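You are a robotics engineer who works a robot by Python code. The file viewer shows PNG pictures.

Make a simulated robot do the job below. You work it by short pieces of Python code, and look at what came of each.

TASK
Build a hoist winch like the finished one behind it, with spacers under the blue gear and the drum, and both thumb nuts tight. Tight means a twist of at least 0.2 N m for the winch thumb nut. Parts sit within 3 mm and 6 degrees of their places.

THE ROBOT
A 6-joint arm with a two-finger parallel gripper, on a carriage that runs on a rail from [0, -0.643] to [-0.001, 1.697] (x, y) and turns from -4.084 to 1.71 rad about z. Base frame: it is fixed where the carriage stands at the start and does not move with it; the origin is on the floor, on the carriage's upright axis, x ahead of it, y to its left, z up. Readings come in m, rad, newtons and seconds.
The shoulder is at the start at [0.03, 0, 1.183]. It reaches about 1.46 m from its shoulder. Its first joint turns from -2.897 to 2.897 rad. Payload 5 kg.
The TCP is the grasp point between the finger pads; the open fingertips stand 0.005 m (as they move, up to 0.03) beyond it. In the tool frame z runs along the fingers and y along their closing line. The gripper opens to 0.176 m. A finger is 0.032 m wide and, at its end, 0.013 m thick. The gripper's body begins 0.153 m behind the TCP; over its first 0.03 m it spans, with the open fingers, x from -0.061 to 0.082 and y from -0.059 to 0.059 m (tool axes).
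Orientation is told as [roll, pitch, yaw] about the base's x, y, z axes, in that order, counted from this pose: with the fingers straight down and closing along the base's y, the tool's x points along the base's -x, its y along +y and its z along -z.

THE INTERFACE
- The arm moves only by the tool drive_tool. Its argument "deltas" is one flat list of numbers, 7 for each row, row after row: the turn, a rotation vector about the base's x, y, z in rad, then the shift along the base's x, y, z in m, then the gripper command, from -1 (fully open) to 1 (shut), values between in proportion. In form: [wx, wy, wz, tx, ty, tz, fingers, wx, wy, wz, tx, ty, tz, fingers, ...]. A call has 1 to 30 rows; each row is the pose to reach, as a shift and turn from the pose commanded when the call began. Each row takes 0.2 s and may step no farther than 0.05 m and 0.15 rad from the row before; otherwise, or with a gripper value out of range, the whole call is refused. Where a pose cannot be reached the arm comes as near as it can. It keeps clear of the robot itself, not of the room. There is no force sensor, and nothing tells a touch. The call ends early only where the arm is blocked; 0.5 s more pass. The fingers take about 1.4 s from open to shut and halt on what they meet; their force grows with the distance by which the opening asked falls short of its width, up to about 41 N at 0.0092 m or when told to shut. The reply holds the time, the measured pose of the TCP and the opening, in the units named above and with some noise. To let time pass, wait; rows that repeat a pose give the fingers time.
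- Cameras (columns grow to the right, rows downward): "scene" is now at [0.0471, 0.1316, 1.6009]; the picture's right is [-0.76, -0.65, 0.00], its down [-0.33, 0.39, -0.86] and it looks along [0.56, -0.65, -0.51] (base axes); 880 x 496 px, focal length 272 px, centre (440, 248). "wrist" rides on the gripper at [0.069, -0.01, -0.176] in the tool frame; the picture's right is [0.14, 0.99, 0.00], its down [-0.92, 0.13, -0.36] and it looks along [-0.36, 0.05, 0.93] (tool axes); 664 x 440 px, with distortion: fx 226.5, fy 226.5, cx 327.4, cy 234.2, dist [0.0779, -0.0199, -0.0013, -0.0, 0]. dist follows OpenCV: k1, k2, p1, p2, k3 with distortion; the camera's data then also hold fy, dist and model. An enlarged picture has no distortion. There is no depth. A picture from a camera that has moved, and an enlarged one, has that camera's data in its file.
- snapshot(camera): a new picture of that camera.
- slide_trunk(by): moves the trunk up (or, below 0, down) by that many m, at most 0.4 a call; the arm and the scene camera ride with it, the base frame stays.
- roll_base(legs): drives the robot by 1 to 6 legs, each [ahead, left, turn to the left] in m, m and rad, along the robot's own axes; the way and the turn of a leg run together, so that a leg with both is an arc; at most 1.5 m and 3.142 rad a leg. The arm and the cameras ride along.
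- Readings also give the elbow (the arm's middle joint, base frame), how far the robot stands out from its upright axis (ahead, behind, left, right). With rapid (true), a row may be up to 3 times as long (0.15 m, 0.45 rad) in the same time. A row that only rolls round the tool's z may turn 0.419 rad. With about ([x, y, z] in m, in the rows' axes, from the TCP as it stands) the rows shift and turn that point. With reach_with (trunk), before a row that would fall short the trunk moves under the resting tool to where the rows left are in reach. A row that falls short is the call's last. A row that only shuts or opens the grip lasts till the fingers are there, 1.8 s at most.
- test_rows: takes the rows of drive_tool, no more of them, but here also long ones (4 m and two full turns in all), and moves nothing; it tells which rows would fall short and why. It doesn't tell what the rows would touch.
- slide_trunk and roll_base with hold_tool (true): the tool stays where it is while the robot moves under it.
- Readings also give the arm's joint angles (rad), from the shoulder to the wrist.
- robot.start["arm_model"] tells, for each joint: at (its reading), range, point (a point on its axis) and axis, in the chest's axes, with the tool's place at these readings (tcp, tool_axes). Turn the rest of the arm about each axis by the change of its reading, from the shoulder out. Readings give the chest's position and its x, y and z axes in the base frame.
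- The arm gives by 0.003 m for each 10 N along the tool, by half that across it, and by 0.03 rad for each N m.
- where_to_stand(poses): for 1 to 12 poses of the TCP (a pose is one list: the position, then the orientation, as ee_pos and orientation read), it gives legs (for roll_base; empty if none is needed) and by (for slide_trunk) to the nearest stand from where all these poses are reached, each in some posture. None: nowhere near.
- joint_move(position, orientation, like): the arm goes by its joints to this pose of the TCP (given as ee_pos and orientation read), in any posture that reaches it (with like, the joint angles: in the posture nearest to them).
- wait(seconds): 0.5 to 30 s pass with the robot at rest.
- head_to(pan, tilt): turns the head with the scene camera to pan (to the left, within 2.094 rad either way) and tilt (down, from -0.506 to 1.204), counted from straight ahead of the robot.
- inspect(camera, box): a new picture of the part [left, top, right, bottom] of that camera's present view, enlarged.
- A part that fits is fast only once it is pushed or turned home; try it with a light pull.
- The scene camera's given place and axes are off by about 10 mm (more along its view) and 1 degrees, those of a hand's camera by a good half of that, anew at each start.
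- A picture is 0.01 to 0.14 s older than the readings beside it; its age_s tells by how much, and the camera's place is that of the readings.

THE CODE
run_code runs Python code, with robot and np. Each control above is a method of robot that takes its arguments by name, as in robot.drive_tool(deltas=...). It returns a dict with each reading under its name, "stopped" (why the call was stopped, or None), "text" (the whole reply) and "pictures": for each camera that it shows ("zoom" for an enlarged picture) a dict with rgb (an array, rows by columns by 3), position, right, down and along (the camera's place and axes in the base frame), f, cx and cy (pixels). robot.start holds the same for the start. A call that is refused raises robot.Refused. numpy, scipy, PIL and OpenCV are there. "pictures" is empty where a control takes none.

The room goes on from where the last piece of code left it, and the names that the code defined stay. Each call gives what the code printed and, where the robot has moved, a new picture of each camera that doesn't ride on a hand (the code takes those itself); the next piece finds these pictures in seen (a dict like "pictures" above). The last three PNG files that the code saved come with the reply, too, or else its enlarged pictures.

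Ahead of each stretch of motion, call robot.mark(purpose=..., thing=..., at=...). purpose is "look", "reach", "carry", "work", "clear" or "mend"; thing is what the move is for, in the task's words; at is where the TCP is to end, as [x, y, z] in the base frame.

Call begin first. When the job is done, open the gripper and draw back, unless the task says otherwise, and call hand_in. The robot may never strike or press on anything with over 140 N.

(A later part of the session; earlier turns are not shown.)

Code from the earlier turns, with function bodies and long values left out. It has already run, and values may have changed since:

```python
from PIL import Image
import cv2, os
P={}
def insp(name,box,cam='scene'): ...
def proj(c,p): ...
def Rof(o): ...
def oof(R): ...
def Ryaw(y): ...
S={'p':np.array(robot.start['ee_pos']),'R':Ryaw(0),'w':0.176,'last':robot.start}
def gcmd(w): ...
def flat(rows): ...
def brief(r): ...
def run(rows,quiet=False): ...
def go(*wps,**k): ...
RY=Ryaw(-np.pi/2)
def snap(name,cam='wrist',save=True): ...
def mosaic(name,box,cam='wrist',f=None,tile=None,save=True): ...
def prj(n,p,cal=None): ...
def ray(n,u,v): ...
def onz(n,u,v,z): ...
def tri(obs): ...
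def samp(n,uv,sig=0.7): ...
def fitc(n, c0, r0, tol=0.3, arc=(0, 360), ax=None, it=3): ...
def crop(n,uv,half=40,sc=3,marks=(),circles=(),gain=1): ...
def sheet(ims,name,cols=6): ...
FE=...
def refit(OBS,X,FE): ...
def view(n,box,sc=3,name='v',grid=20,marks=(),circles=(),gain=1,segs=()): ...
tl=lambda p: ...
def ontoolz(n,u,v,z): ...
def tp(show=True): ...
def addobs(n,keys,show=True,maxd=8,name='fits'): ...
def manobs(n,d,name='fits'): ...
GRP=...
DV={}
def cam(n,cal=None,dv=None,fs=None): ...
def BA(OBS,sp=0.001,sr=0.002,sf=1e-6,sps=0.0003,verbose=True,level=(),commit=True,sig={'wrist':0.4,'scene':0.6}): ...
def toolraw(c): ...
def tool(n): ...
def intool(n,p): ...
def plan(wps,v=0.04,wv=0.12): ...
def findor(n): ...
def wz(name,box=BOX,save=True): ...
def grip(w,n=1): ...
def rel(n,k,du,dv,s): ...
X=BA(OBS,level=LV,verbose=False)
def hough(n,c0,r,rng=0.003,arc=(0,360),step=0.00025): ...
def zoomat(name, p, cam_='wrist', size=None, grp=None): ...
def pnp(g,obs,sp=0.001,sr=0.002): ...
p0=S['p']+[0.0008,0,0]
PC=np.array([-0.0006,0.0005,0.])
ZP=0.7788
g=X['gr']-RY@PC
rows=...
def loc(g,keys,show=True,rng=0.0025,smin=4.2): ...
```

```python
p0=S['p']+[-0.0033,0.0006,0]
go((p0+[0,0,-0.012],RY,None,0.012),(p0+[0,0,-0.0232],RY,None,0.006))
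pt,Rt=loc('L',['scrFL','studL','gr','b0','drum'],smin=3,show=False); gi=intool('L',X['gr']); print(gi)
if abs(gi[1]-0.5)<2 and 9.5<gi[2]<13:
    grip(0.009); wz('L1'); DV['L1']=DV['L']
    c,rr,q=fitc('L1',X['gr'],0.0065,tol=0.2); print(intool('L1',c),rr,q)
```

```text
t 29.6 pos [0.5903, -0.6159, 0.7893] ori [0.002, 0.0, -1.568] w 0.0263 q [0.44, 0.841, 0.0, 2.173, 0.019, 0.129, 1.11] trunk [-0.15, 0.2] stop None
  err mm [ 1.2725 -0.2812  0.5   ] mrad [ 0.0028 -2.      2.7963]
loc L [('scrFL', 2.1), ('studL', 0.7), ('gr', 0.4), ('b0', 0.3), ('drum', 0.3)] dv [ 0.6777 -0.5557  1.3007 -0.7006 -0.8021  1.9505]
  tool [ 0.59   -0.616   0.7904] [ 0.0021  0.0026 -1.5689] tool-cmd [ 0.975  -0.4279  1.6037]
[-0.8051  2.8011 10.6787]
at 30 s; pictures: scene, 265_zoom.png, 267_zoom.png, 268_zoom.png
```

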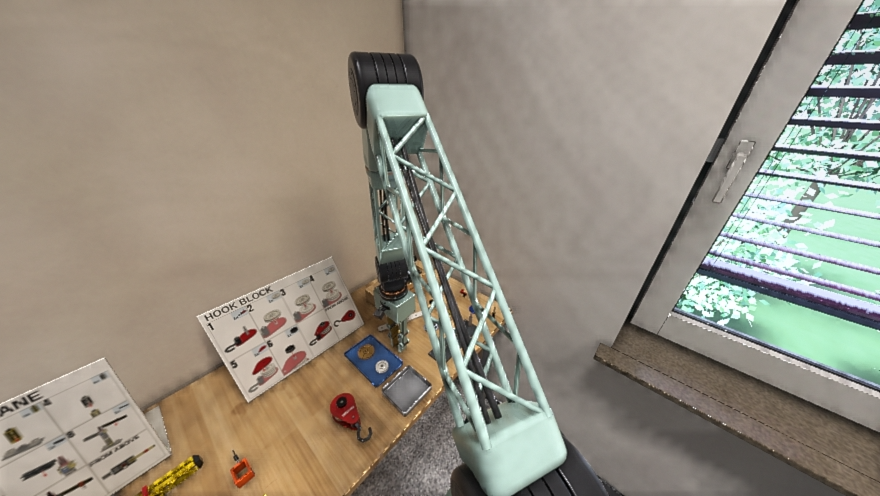

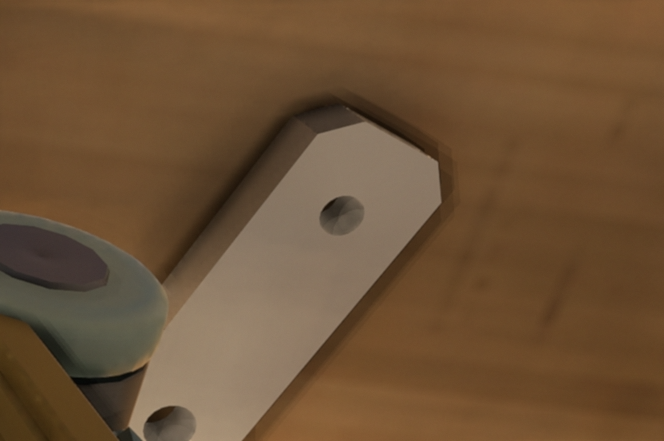

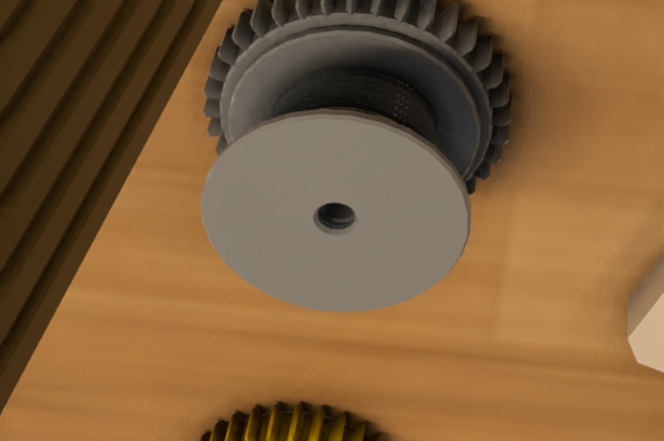

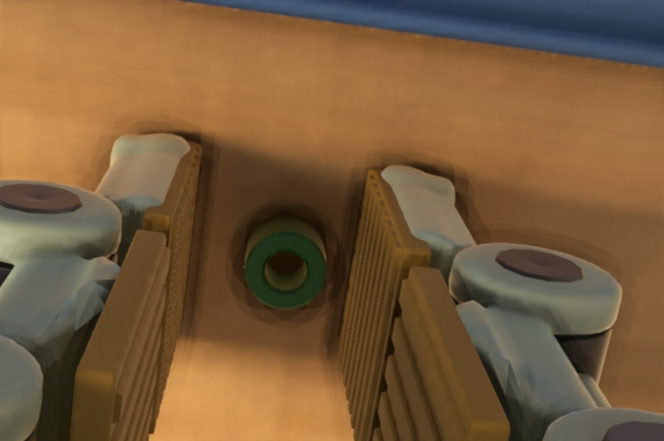

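```python
grip(0.009); wz('L1'); DV['L1']=DV['L']
c,sc=hough('L1',X['gr'],0.0065,0.004); c,rr,q=fitc('L1',c,0.0065,tol=0.15); hg=intool('L1',c); print(hg,rr,q)
if q>0.7 and S['last']['grip_width']>0.0105:
    t=X['ax2']-RY@(hg*1e-3*[1,1,0])
    robot.mark(purpose='carry',thing='green spacer',at=[float(t[0]),float(t[1]),0.799])
    go((S['p']+[0,0,0.03],RY,None,0.02),([0.56,-0.655,0.865],RY,None,0.045),([0.47,-0.765,0.882],RY,None,0.045),([t[0]-0.0005,t[1]+0.001,0.875],RY,None,0.03),([t[0]-0.0005,t[1]+0.001,0.860],RY,None,0.008))
    pt,Rt=loc('M',['scrFL','scrBL','studL','stub','ax1','ax3','studR','drum','yel','blue'])
    c,sc=hough('M',pt+Rt@(hg*1e-3),0.0065,0.002); c,rr,q=fitc('M',c,0.0065,tol=0.15); print(intool('M',c),rr,q,'bottom-tip',(c-[0,0,.009]-X['ax2'])*1e3)
    view('M',[150,120,400,400],3,'v1',gain=1.8,marks=[X['ax2']],circles=[(c,.0065)]);
```

```text
t 30.1 pos [0.5902, -0.6158, 0.7894] ori [0.002, 0.0, -1.568] w 0.0127 q [0.44, 0.84, 0.0, 2.173, 0.017, 0.127, 1.112] trunk [-0.15, 0.2] stop None
  err mm [ 1.1725 -0.1812  0.6   ] mrad [ 0.0028 -2.      2.7963]
[-1.6854  0.5948 10.788 ] 0.006400781380541074 0.9166666666666666
t 32.8 pos [0.4507, -0.7873, 0.8607] ori [0.002, 0.002, -1.568] w 0.0127 q [0.803, 0.717, 0.0, 2.211, 0.014, 0.215, 0.752] trunk [-0.15, 0.2] stop None
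  err mm [-0.2514 -1.6474  0.7   ] mrad [ 2.0028 -1.9972  2.7943]
loc M [('scrFL', 0.1), ('scrBL', 0.2), ('stub', 0.1), ('ax1', 0.7), ('ax3', 1.1), ('studR', 0.2), ('drum', 0.1), ('blue', 0.5)] dv [ 1.4082  0.5457  0.7031  1.1403  0.2409 -0.172 ]
  tool [ 0.451  -0.7862  0.8599] [-0.0003  0.0044 -1.569 ] tool-cmd [ 0.0746 -0.5311 -0.0598]
[-1.7928  0.6034 10.7876] 0.006446484706583171 1.0 bottom-tip [-0.4165  0.4102  5.2393]
at 33 s; pictures: scene, L1.png, fits.png, v1.png
```

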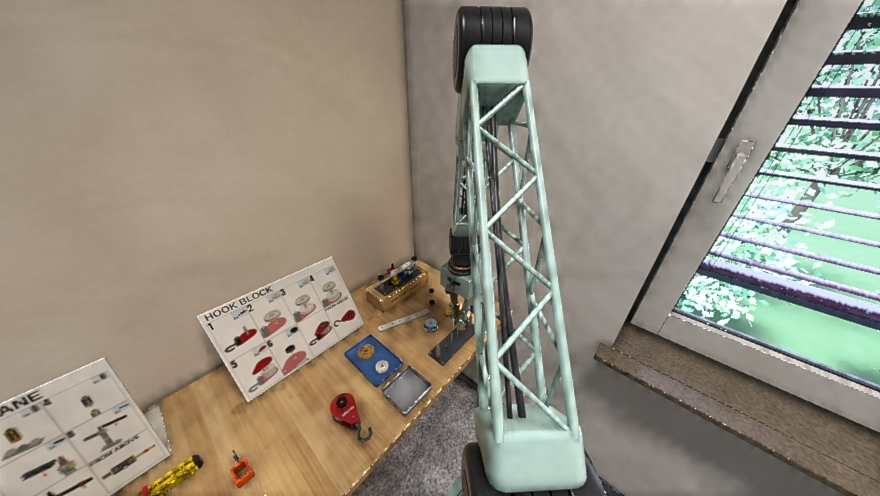

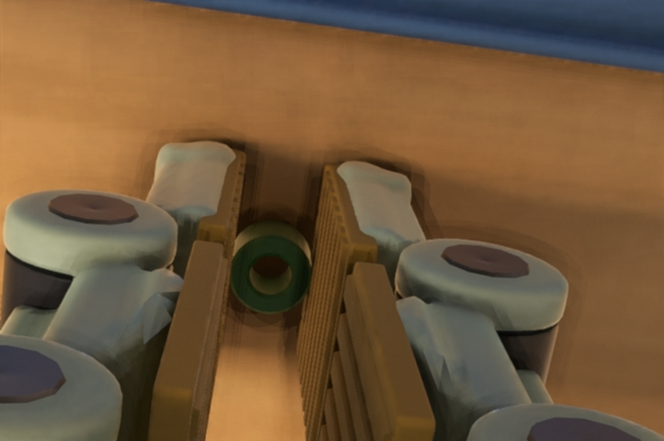

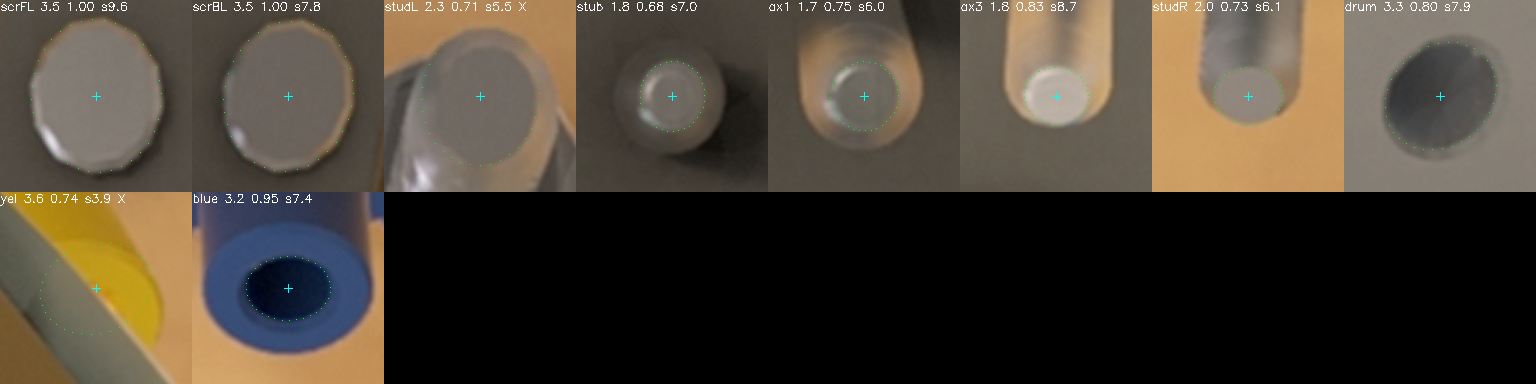

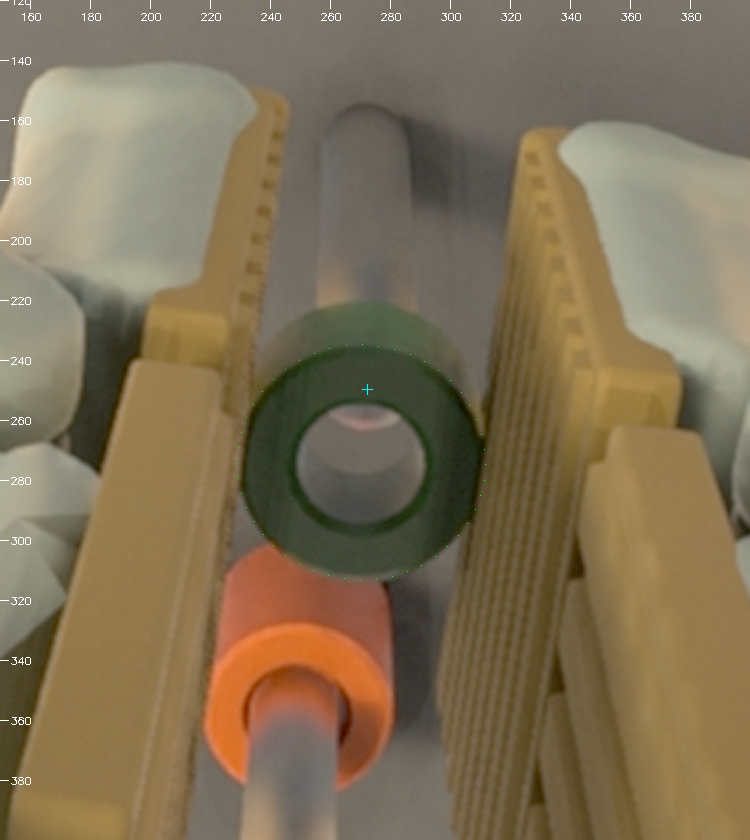

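```python
p0=S['p']+[0.0002,-0.0002,0]
go(([p0[0],p0[1],0.850],RY,None,0.005),([p0[0],p0[1],0.838],RY,None,0.012)); pt,Rt=tp()
wz('N0',save=False); pt,Rt=tool('N0'); c,sc=hough('N0',pt+Rt@(hg*1e-3),0.0065,0.003); c,rr,q=fitc('N0',c,0.0065,tol=0.15); d=intool('N0',c)-hg; print('slip',d,rr,q)
ims=[view('N0',[150,120,400,400],2,None,gain=1.8)]
if np.abs(d).max()<0.8:
    go(([p0[0],p0[1],0.808],RY,None,0.012),([p0[0],p0[1],0.7985],RY,None,0.005)); tp(); wz('N1',save=False)
    robot.mark(purpose='clear',thing='green spacer',at=[float(p0[0]),float(p0[1]),0.87])
    grip(0.028); wz('N2',save=False); ims+=[view(n,[150,120,400,400],2,None,gain=1.8) for n in('N1','N2')]
sheet(ims,'v1')
```

```text
t 33.9 pos [0.4508, -0.7868, 0.8386] ori [0.002, -0.001, -1.568] w 0.0127 q [0.801, 0.752, 0.0, 2.213, 0.005, 0.175, 0.763] trunk [-0.15, 0.2] stop None
  err mm [-0.3514 -0.9474  0.6   ] mrad [-0.9972 -2.0014  2.7973]
tool [ 0.4516 -0.7861  0.8383] [ 0.0005 -0.0013 -1.5686] vs cmd mm [ 0.4006 -0.2796  0.3049] mrad [-1.3319 -0.4838  2.2449]
slip [-0.0774  0.0258  0.0001] 0.006457406661708352 0.9916666666666667
t 35.3 pos [0.4515, -0.7867, 0.7976] ori [0.001, 0.0, -1.568] w 0.0127 q [0.799, 0.82, 0.0, 2.204, 0.0, 0.119, 0.77] trunk [-0.15, 0.2] stop None
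  err mm [ 0.3486 -0.8474 -0.9   ] mrad [ 0.0014 -1.      2.7963]
tool [ 0.4517 -0.7875  0.7982] [-0.0026  0.0008 -1.5692] vs cmd mm [ 0.509  -1.6112 -0.2712] mrad [0.7926 2.6179 1.6142]
t 36.0 pos [0.4534, -0.786, 0.7982] ori [-0.002, 0.0, -1.568] w 0.0281 q [0.798, 0.82, 0.0, 2.204, -0.003, 0.117, 0.773] trunk [-0.15, 0.2] stop None
  err mm [ 2.2486 -0.1474 -0.3   ] mrad [-0.0028  2.      2.7963]
at 36 s; pictures: scene, v1.png
```

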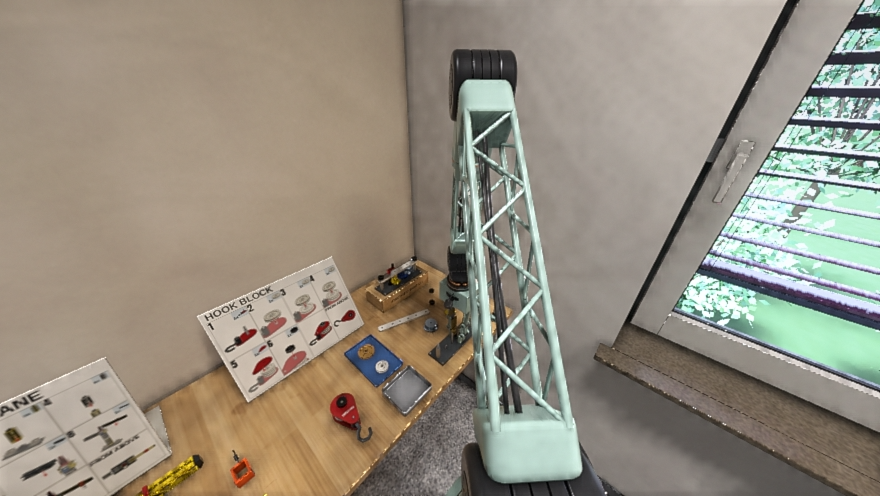

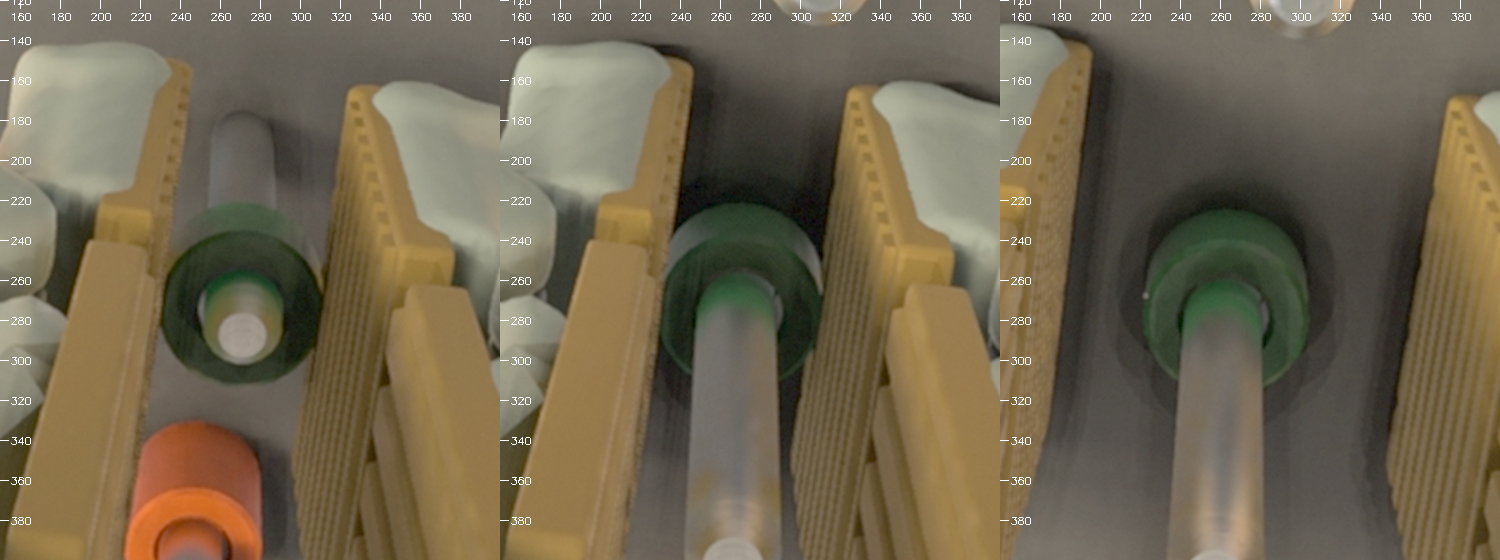

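```python
print(tri([('sb',642,131),('w3',159,152),('B1',183,1085),('Cs1',762,231)]), tri([('sb',624,212),('w3',247,78),('Cs1',752,306)]))
pp=np.array([0.4005,-0.960,0])-RY@PC
robot.mark(purpose='reach',thing='black pinion shaft',at=[float(pp[0]),float(pp[1]),0.811])
p0=S['p']
go(([p0[0],p0[1],0.835],RY,None,0.02),([p0[0],p0[1],0.872],RY,None,0.037),([0.44,-0.83,0.895],RY,0.032,0.045),([pp[0]+0.004,pp[1]+0.012,0.897],RY,None,0.045),([pp[0],pp[1],0.888],RY,None,0.015))
FE['studL']=(0,.0021,[])
pt,Rt=loc('O',['scrFR','scrBR','studR','ax3','ax2','drum','yel','blue'])
mosaic('O1',[260,110,470,300]); GRP['O1']='O'; zoomat('Os',[0.42,-0.95,0.82],'scene'); Image.fromarray(P['Os']['rgb']).save('Os.png')
```

```text
(array([ 0.401 , -0.9597,  0.846 ]), [0.89, 0.75, 0.36, 0.09]) (array([ 0.3993, -0.9577,  0.7781]), [1.28, 0.87, 0.42])
t 39.3 pos [0.4009, -0.9597, 0.8891] ori [0.003, 0.0, -1.568] w 0.0322 q [1.025, 0.745, 0.0, 1.963, 0.009, 0.433, 0.536] trunk [-0.15, 0.2] stop None
  err mm [ 0.9 -0.3  1.1] mrad [ 0.0042 -3.      2.7963]
loc O [('scrFR', 2.2), ('scrBR', 0.1), ('studR', 0.4), ('ax3', 2.0), ('yel', 0.6), ('blue', 0.3)] dv [ 1.4697 -0.8699  1.9876 -0.6546 -0.8042  0.1039]
  tool [ 0.4007 -0.9609  0.8886] [ 0.0039  0.0027 -1.5661] tool-cmd [ 0.7415 -1.5074  0.5742]
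O1 9 (1122, 1411, 3)
at 39 s; pictures: scene, fits.png, O1.png, Os.png
```

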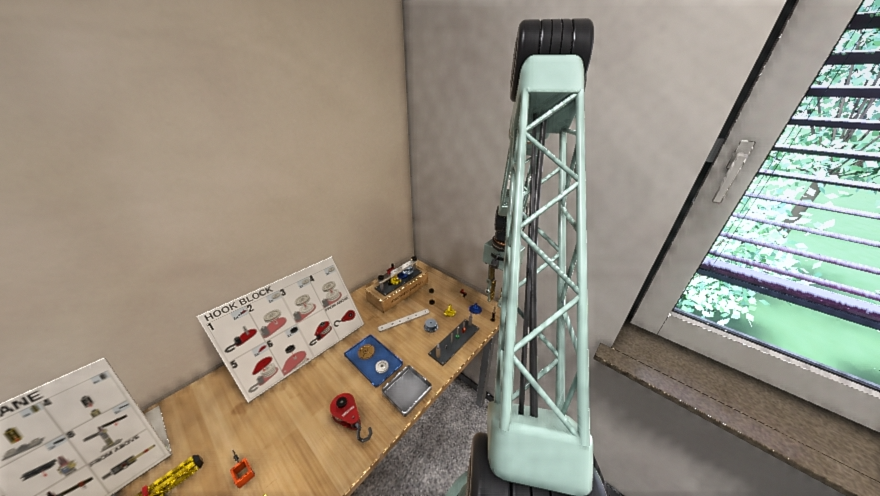

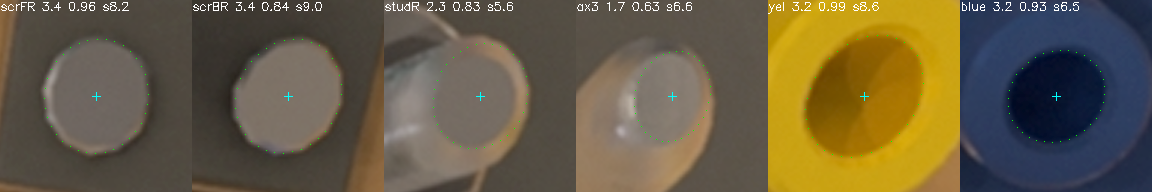

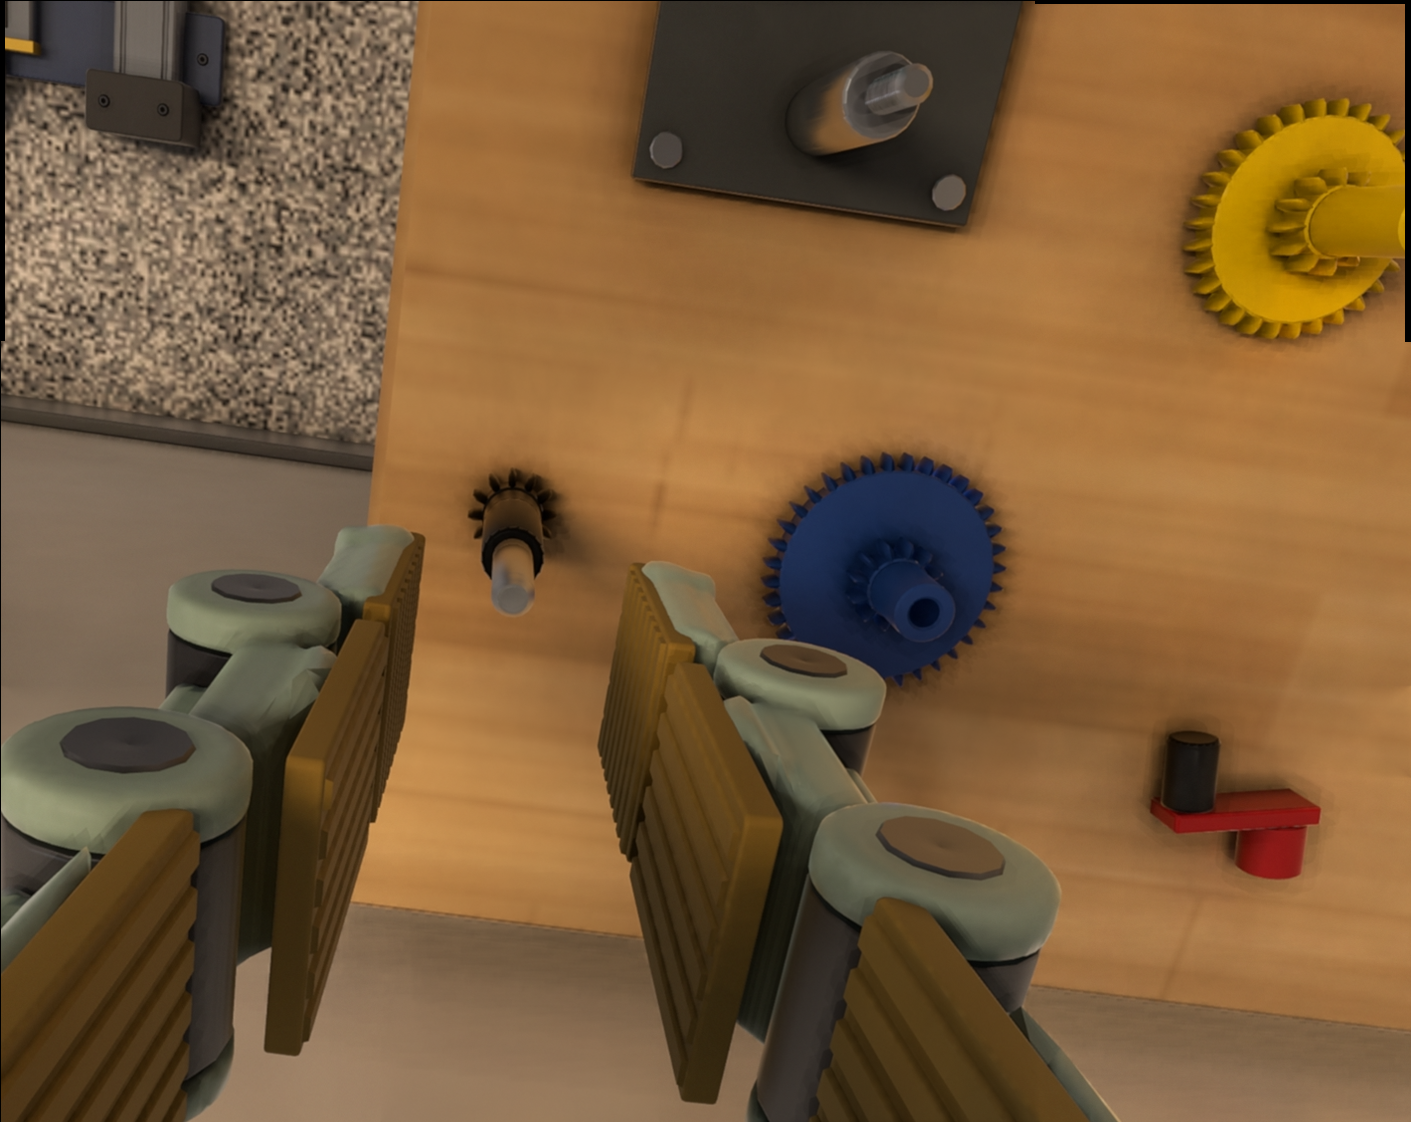

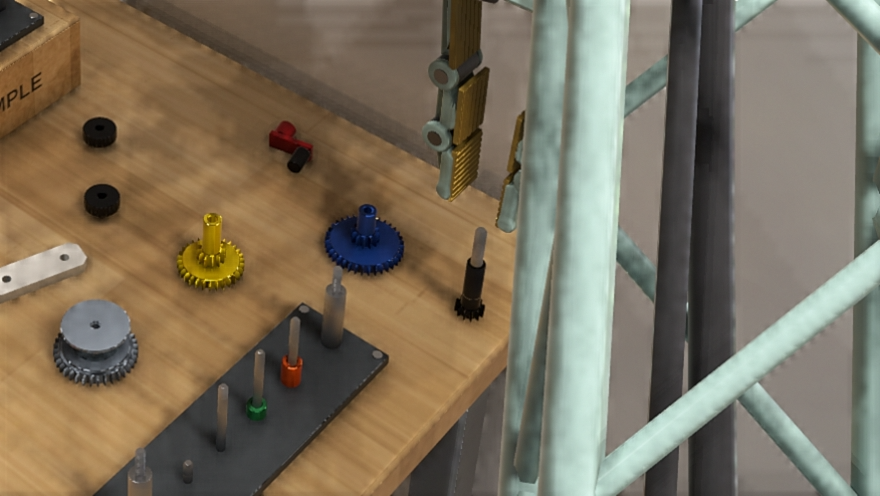

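```python
a=view('O1',[450,450,580,630],6,None,gain=2.0); b=view('Os',[440,215,510,330],9,None,gain=1.6); sheet([a,b],'v1')
ptop,e=tri([('O1',513,599),('Os',481.5,231)]); print(ptop,e)
for z in (0.8168,):
    c,rr,q=fitc('O1',onz('O1',512.5,554,z),0.006,tol=0.2); print(c,rr,q)
print(intool('O',ptop))
```

```text
[ 0.4012 -0.9609  0.8445] [0.1, 0.1]
[ 0.4011 -0.9601  0.8168] 0.006180263943284361 0.975
[-0.1423  0.3081 44.0727]
at 39 s; pictures: v1.png
```

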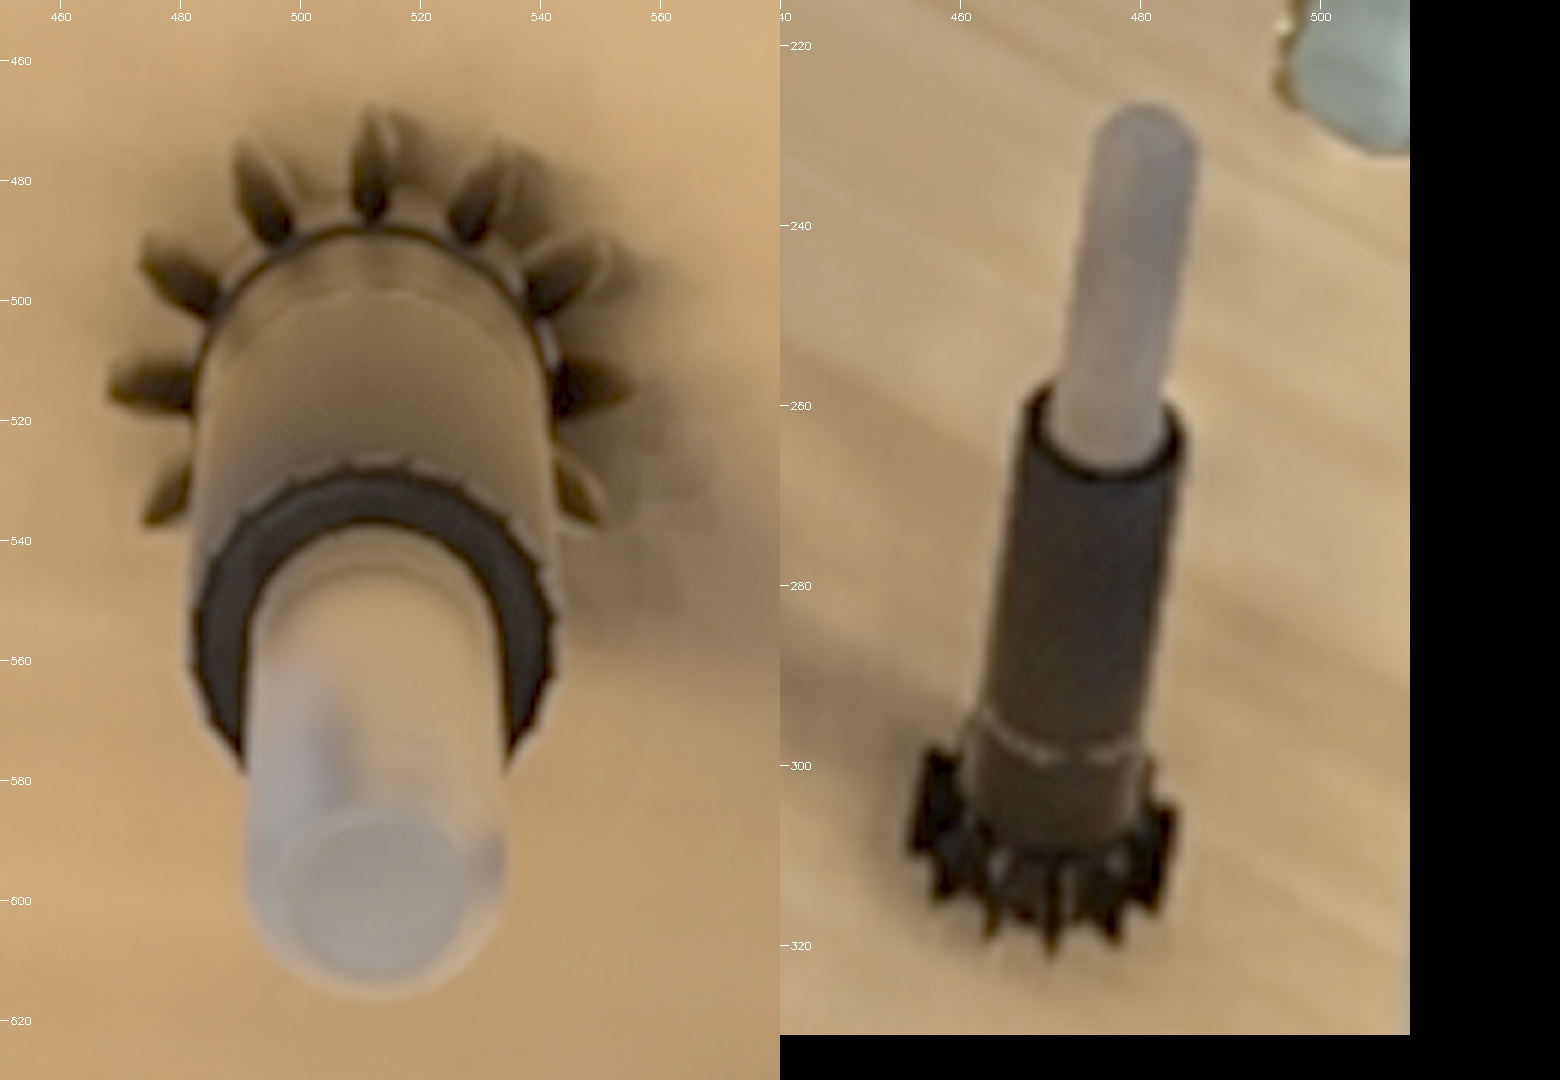

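```python
p0=S['p']+[0,0.0008,0]
go(([p0[0],p0[1],0.83],RY,None,0.02),([p0[0],p0[1],0.811],RY,None,0.01))
pt,Rt=loc('P',['scrFR','scrBR','studR','yel','blue'],show=False)
c,sc=hough('P',[0.4011,-0.9602,0.8168],0.0062,0.002); c,rr,q=fitc('P',c,0.0062,tol=0.2,arc=(-20,200)); print(c,intool('P',c),rr,q)
wz('P0',[280,190,400,270])
if abs(intool('P',c)[1]-0.5)<2.2 and q>0.6:
    grip(0.008); wz('P1',[280,190,400,270]); DV['P1']=DV['P']
```

```text
t 40.7 pos [0.4, -0.9593, 0.8116] ori [0.002, 0.002, -1.568] w 0.0322 q [1.025, 0.852, 0.0, 1.967, 0.012, 0.325, 0.532] trunk [-0.15, 0.2] stop None
  err mm [ 0.  -0.7  0.6] mrad [ 2.0028 -1.9972  2.7943]
loc P [('scrFR', 1.1), ('scrBR', 1.0), ('studR', 0.4), ('yel', 0.4), ('blue', 0.2)] dv [ 2.7282  1.4544 -0.3081  0.2013 -0.7899 -0.0709]
  tool [ 0.4002 -0.9587  0.8122] [ 0.0008  0.0049 -1.5677] tool-cmd [ 0.1633 -0.1173  1.229 ]
[ 0.4009 -0.96    0.8168] [-1.2512  0.7642 -4.5766] 0.0062190117577452225 0.9916666666666667
t 41.9 pos [0.4, -0.9593, 0.8117] ori [0.003, 0.002, -1.568] w 0.0131 q [1.025, 0.852, 0.0, 1.969, 0.012, 0.323, 0.532] trunk [-0.15, 0.2] stop None
  err mm [ 0.  -0.7  0.7] mrad [ 2.0042 -2.9972  2.7933]
at 42 s; pictures: scene, P0.png, P1.png
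```

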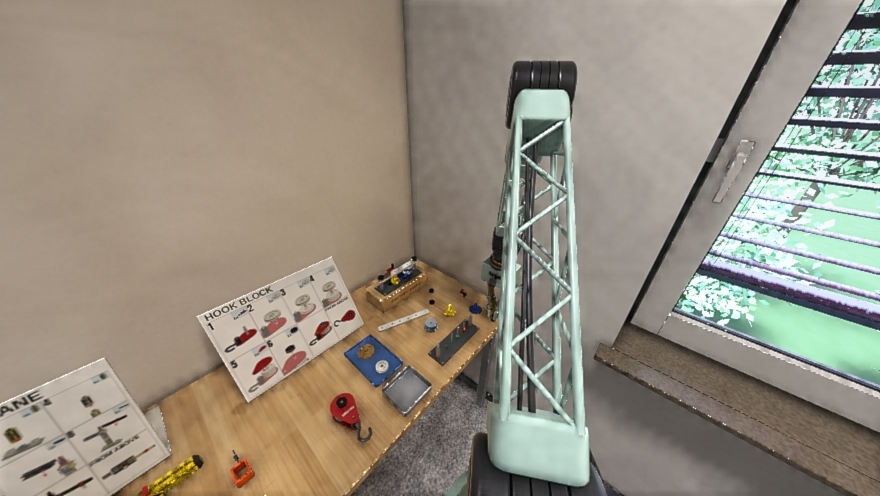

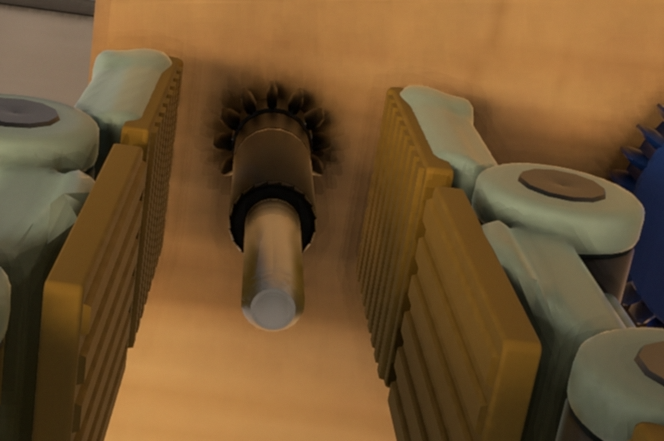

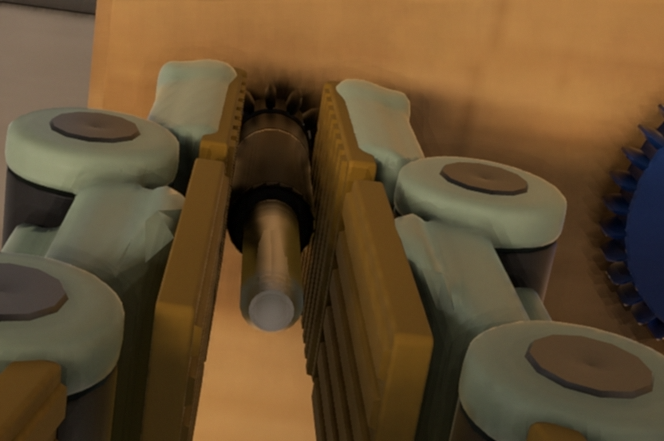

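```python
def topfit(n,zt,r,uv=None,g=None,rng=0.002,arc=(0,360),tol=0.2):
    pt,Rt=tool(n); c0=pt+Rt@np.array([g[0],g[1],zt])*1e-3 if uv is None else onz(n,*uv,(pt+Rt@[0,0,zt*1e-3])[2])
    c,sc=hough(n,c0,r,rng,arc=arc); c,rr,q=fitc(n,c,r,tol=tol,arc=arc); return intool(n,c),rr,q,c
DV['P0']=DV['P']
for n in('P0','P1'): print(topfit(n,-34.3,0.0027,g=(-1.2,.6))[:3],topfit(n,-4.6,0.0062,g=(-1.2,.6),arc=(20,160))[:3])
hp=np.array([-1.3,0.55,41.4])*1e-3
t=X['stub']-RY@(hp*[1,1,0])+[-0.0004,0.0006,0]
robot.mark(purpose='carry',thing='black pinion shaft',at=[float(t[0]),float(t[1]),0.820])
go((S['p']+[0,0,0.025],RY,None,0.015),([0.402,-0.945,0.88],RY,None,0.045),([0.41,-0.90,0.905],RY,None,0.045),([0.445,-0.75,0.905],RY,None,0.045),([t[0],t[1],0.892],RY,None,0.033),([t[0],t[1],0.855],RY,None,0.02),([t[0],t[1],0.8405],RY,None,0.008))
pt,Rt=loc('Q',['scrFL','scrBL','studL','ax2','ax3','studR','drum','yel','blue'])
wz('Q1',[280,190,400,270]); GRP['Q1']='Q'
print(topfit('Q1',-34.3,0.0027,g=(-1.2,.6))[:3],topfit('Q1',-4.6,0.0062,g=(-1.2,.6),arc=(20,160))[:3])
print('bottom-tip',(pt+Rt@hp-X['stub'])*1e3)
zoomat('Qs',X['stub'],'scene'); view('Qs',[340,150,540,320],5,'v1',marks=[X['stub'],pt+Rt@hp],circles=[(pt+Rt@(hp-[0,0,0.003]),0.0105)],gain=1.4);
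```

```text
(array([ -1.391 ,   0.8136, -34.3008]), np.float64(0.0028079468688867256), 1.0) (array([-1.2598,  0.7609, -4.6002]), np.float64(0.0062434408417649), 1.0)
(array([ -1.6393,   0.6554, -34.3017]), np.float64(0.002810623681824451), 0.9666666666666667) (array([-1.9941,  0.3359, -4.6036]), np.float64(0.006801749564320585), 0.9)
t 45.6 pos [0.4503, -0.7173, 0.8405] ori [0.003, 0.002, -1.568] w 0.0131 q [0.717, 0.728, 0.0, 2.318, 0.042, 0.096, 0.81] trunk [-0.15, 0.2] stop None
  err mm [-0.7113  1.5289  0.    ] mrad [ 2.0042 -2.9972  2.7933]
loc Q [('scrFL', 0.3), ('scrBL', 0.4), ('studL', 40.0), ('ax2', 0.7), ('ax3', 1.0), ('studR', 0.3), ('drum', 0.4), ('blue', 0.4)] dv [2.362  2.0515 0.6808 1.7512 1.1119 0.2248]
  tool [ 0.4504 -0.7168  0.8408] [ 0.0003  0.0034 -1.5688] tool-cmd [-0.568   2.0313  0.3229]
(array([ -1.6347,   0.6485, -34.3014]), np.float64(0.0028083531092108027), 1.0) (array([-1.4138,  0.549 , -4.6007]), np.float64(0.0062549735451267316), 0.975)
bottom-tip [-0.955   2.7715  4.3359]
at 46 s; pictures: scene, fits.png, Q1.png, v1.png
```

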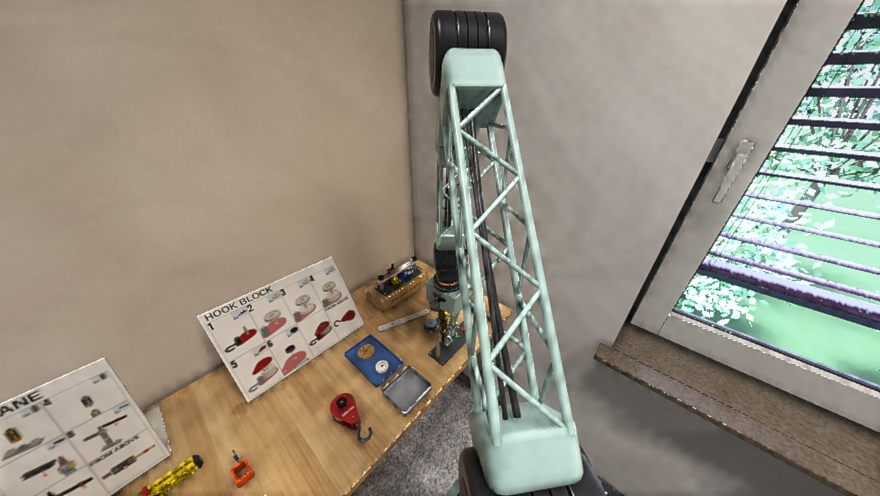

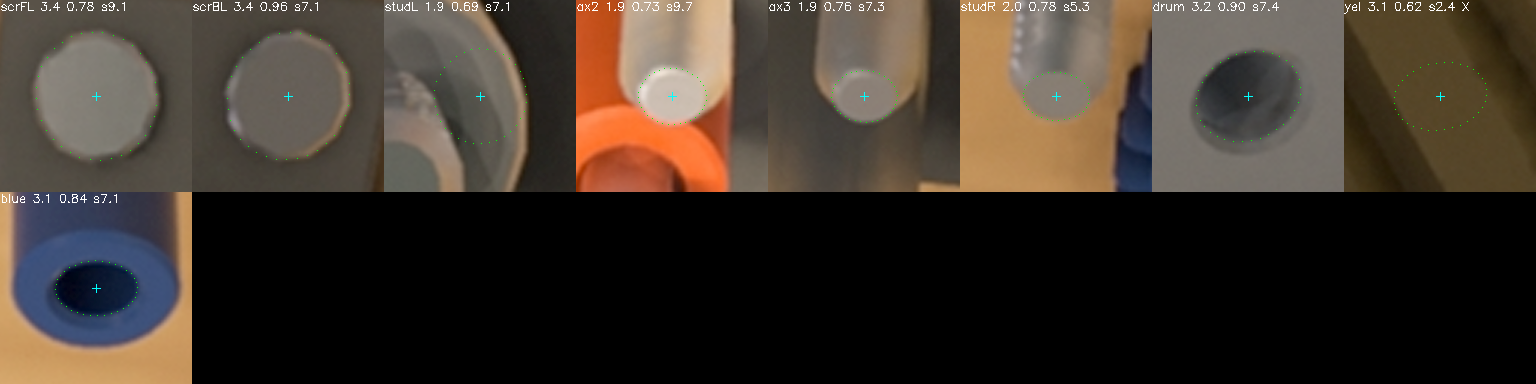

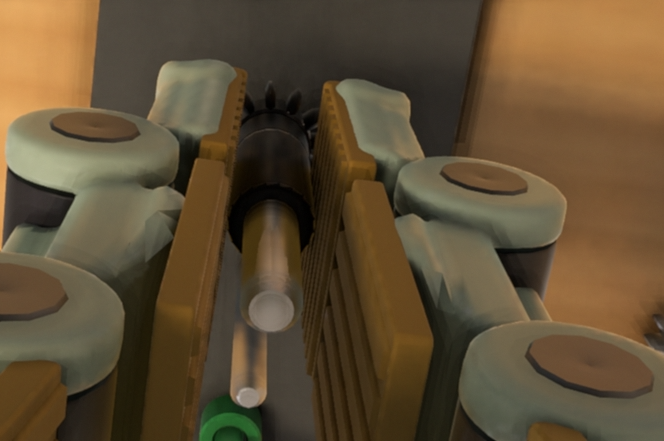

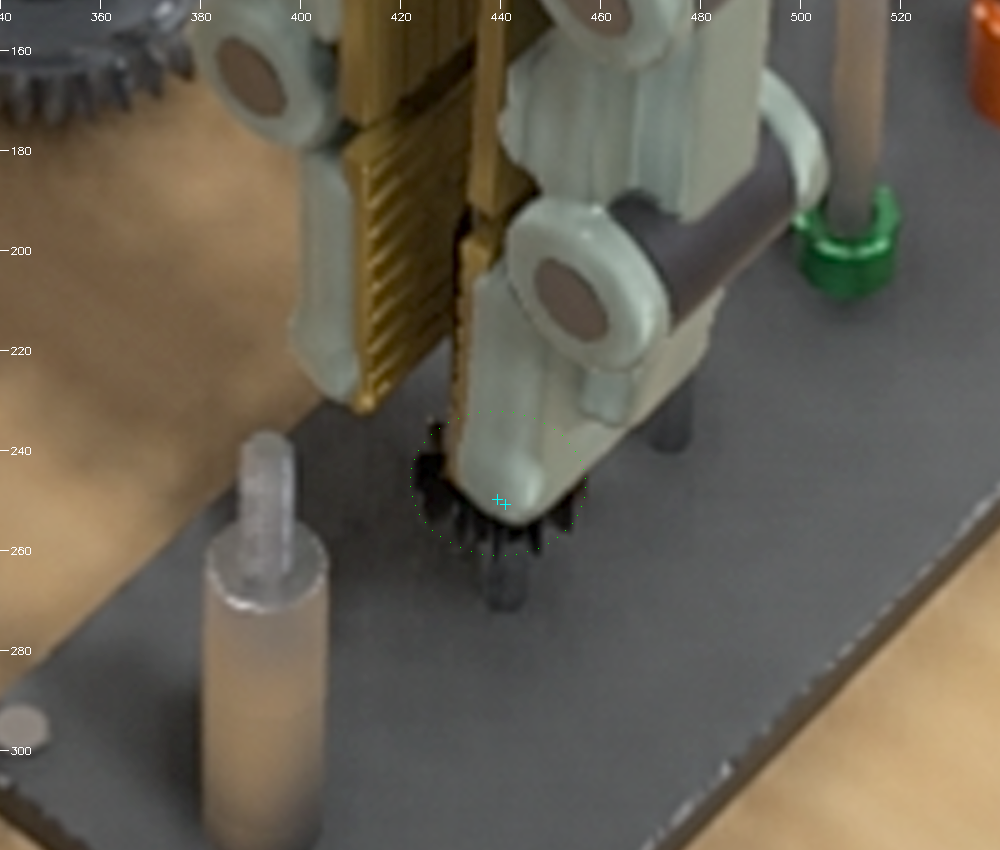

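```python
hp=np.array([-1.15,0.5,41.4])*1e-3
go((S['p']+[0.0008,-0.0026,-0.002],RY,None,0.003))
pt,Rt=loc('R',['scrFL','scrBL','studL','ax2','ax3','studR','drum','blue'],rng=0.0035)
print('bottom-tip',(pt+Rt@hp-X['stub'])*1e3)
```

```text
t 46.3 pos [0.45, -0.7206, 0.8395] ori [0.003, 0.002, -1.568] w 0.0131 q [0.721, 0.731, 0.0, 2.311, 0.045, 0.099, 0.803] trunk [-0.15, 0.2] stop None
  err mm [-1.8113  0.8289  1.    ] mrad [ 2.0042 -2.9972  2.7933]
loc R [('scrFL', 0.4), ('scrBL', 0.4), ('studL', 40.2), ('ax2', 0.9), ('ax3', 1.3), ('studR', 0.3), ('drum', 0.1), ('blue', 0.4)] dv [ 0.867   0.4622 -0.2996  1.3472  0.2801  0.9868]
  tool [ 0.4515 -0.7197  0.8398] [-0.0001  0.0036 -1.5687] tool-cmd [-0.3235  1.747   1.2517]
bottom-tip [0.0254 0.0476 3.2648]
at 46 s; pictures: scene, fits.png
```

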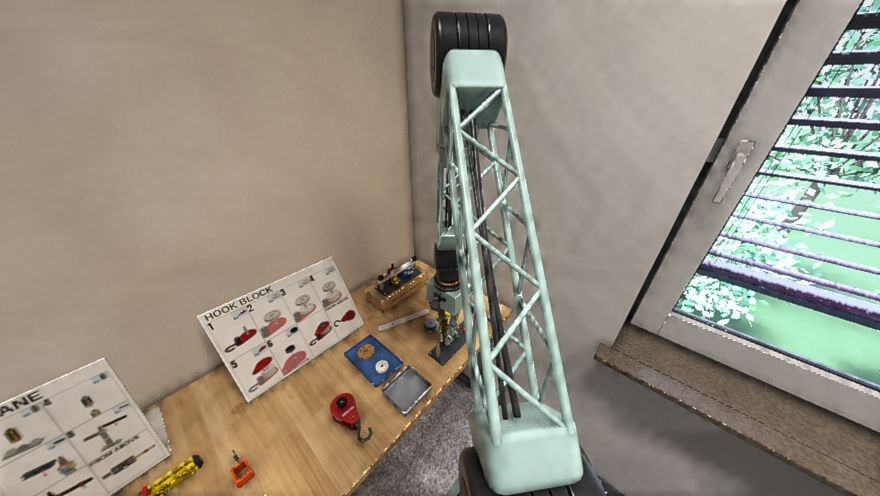

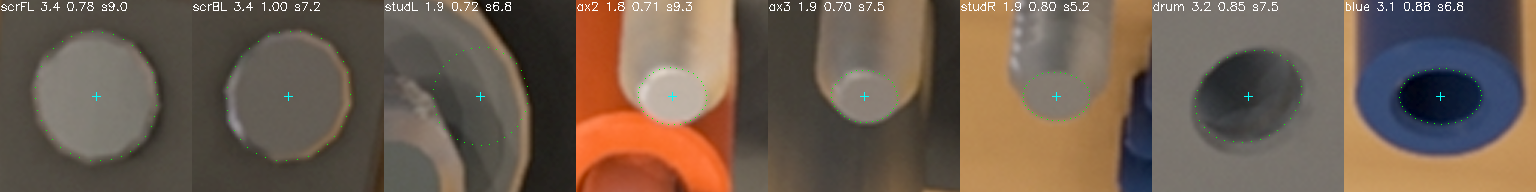

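```python
p0=S['p'].copy()
go(([p0[0],p0[1],0.829],RY,None,0.004),([p0[0],p0[1],0.8195],RY,None,0.005))
pt,Rt=loc('S',['scrFL','scrBL','ax2','ax3','studR','drum','blue'],show=False)
wz('S1',[280,190,400,270],save=False); GRP['S1']='S'
f=topfit('S1',-34.3,0.0027,g=(-1.6,.6)); print(f[:3],'bottom',(pt+Rt@hp-np.r_[X['stub'][:2],ZP])*1e3)
if np.abs(f[0][:2]-[-1.63,0.65]).max()<0.7 and (pt+Rt@hp)[2]<ZP+0.002:
    robot.mark(purpose='clear',thing='black pinion shaft',at=[float(p0[0]),float(p0[1]),0.895])
    grip(0.032); wz('S2',[280,190,400,270],save=False)
sheet([P[n]['rgb'] for n in('S1','S2') if n in P],'v1')
```

```text
t 47.6 pos [0.4527, -0.7204, 0.8216] ori [0.0, 0.006, -1.57] w 0.0131 q [0.719, 0.766, 0.0, 2.304, 0.049, 0.077, 0.801] trunk [-0.15, 0.2] stop None
  err mm [0.8887 1.0289 2.1   ] mrad [6.     0.0024 0.7963]
loc S [('scrFL', 0.7), ('scrBL', 0.4), ('ax2', 1.0), ('ax3', 1.1), ('studR', 0.3), ('drum', 0.5), ('blue', 0.3)] dv [ 0.5711  2.7619 -1.1306  0.8009  0.6406  1.4186]
  tool [ 0.4521 -0.7205  0.8219] [-0.0051  0.0063 -1.5685] tool-cmd [0.2673 0.977  2.3584]
(array([ -3.5921,   1.4463, -34.3168]), np.float64(0.002797278637598713), 0.9583333333333334) bottom [ 0.4075 -0.6134  1.65  ]
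at 48 s; pictures: scene, v1.png
```

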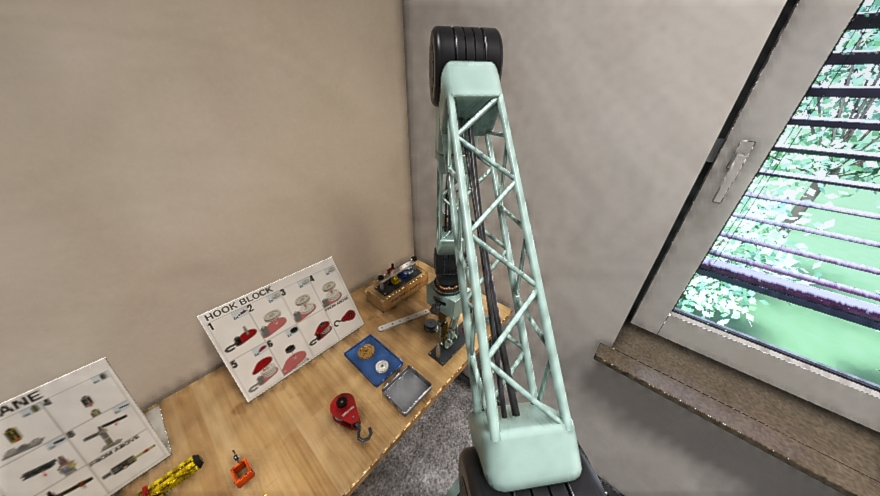

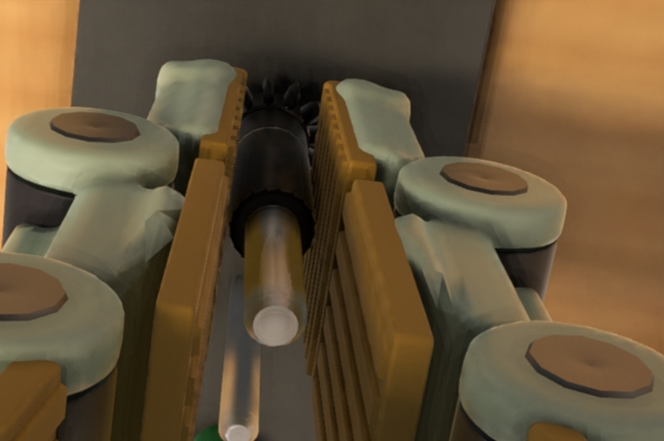

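```python
zoomat('Ss',X['stub'],'scene'); a=view('Ss',[370,180,520,300],6,None,circles=[(np.r_[X['stub'][:2],ZP+0.003],0.0105)],gain=1.8)
b=view('Q1',[200,50,350,360],3,None,gain=2.2); c=view('S1',[200,50,350,360],3,None,gain=2.2); sheet([a],'v1'); sheet([b,c],'v2')
```

```text
at 48 s; pictures: v1.png, v2.png
```

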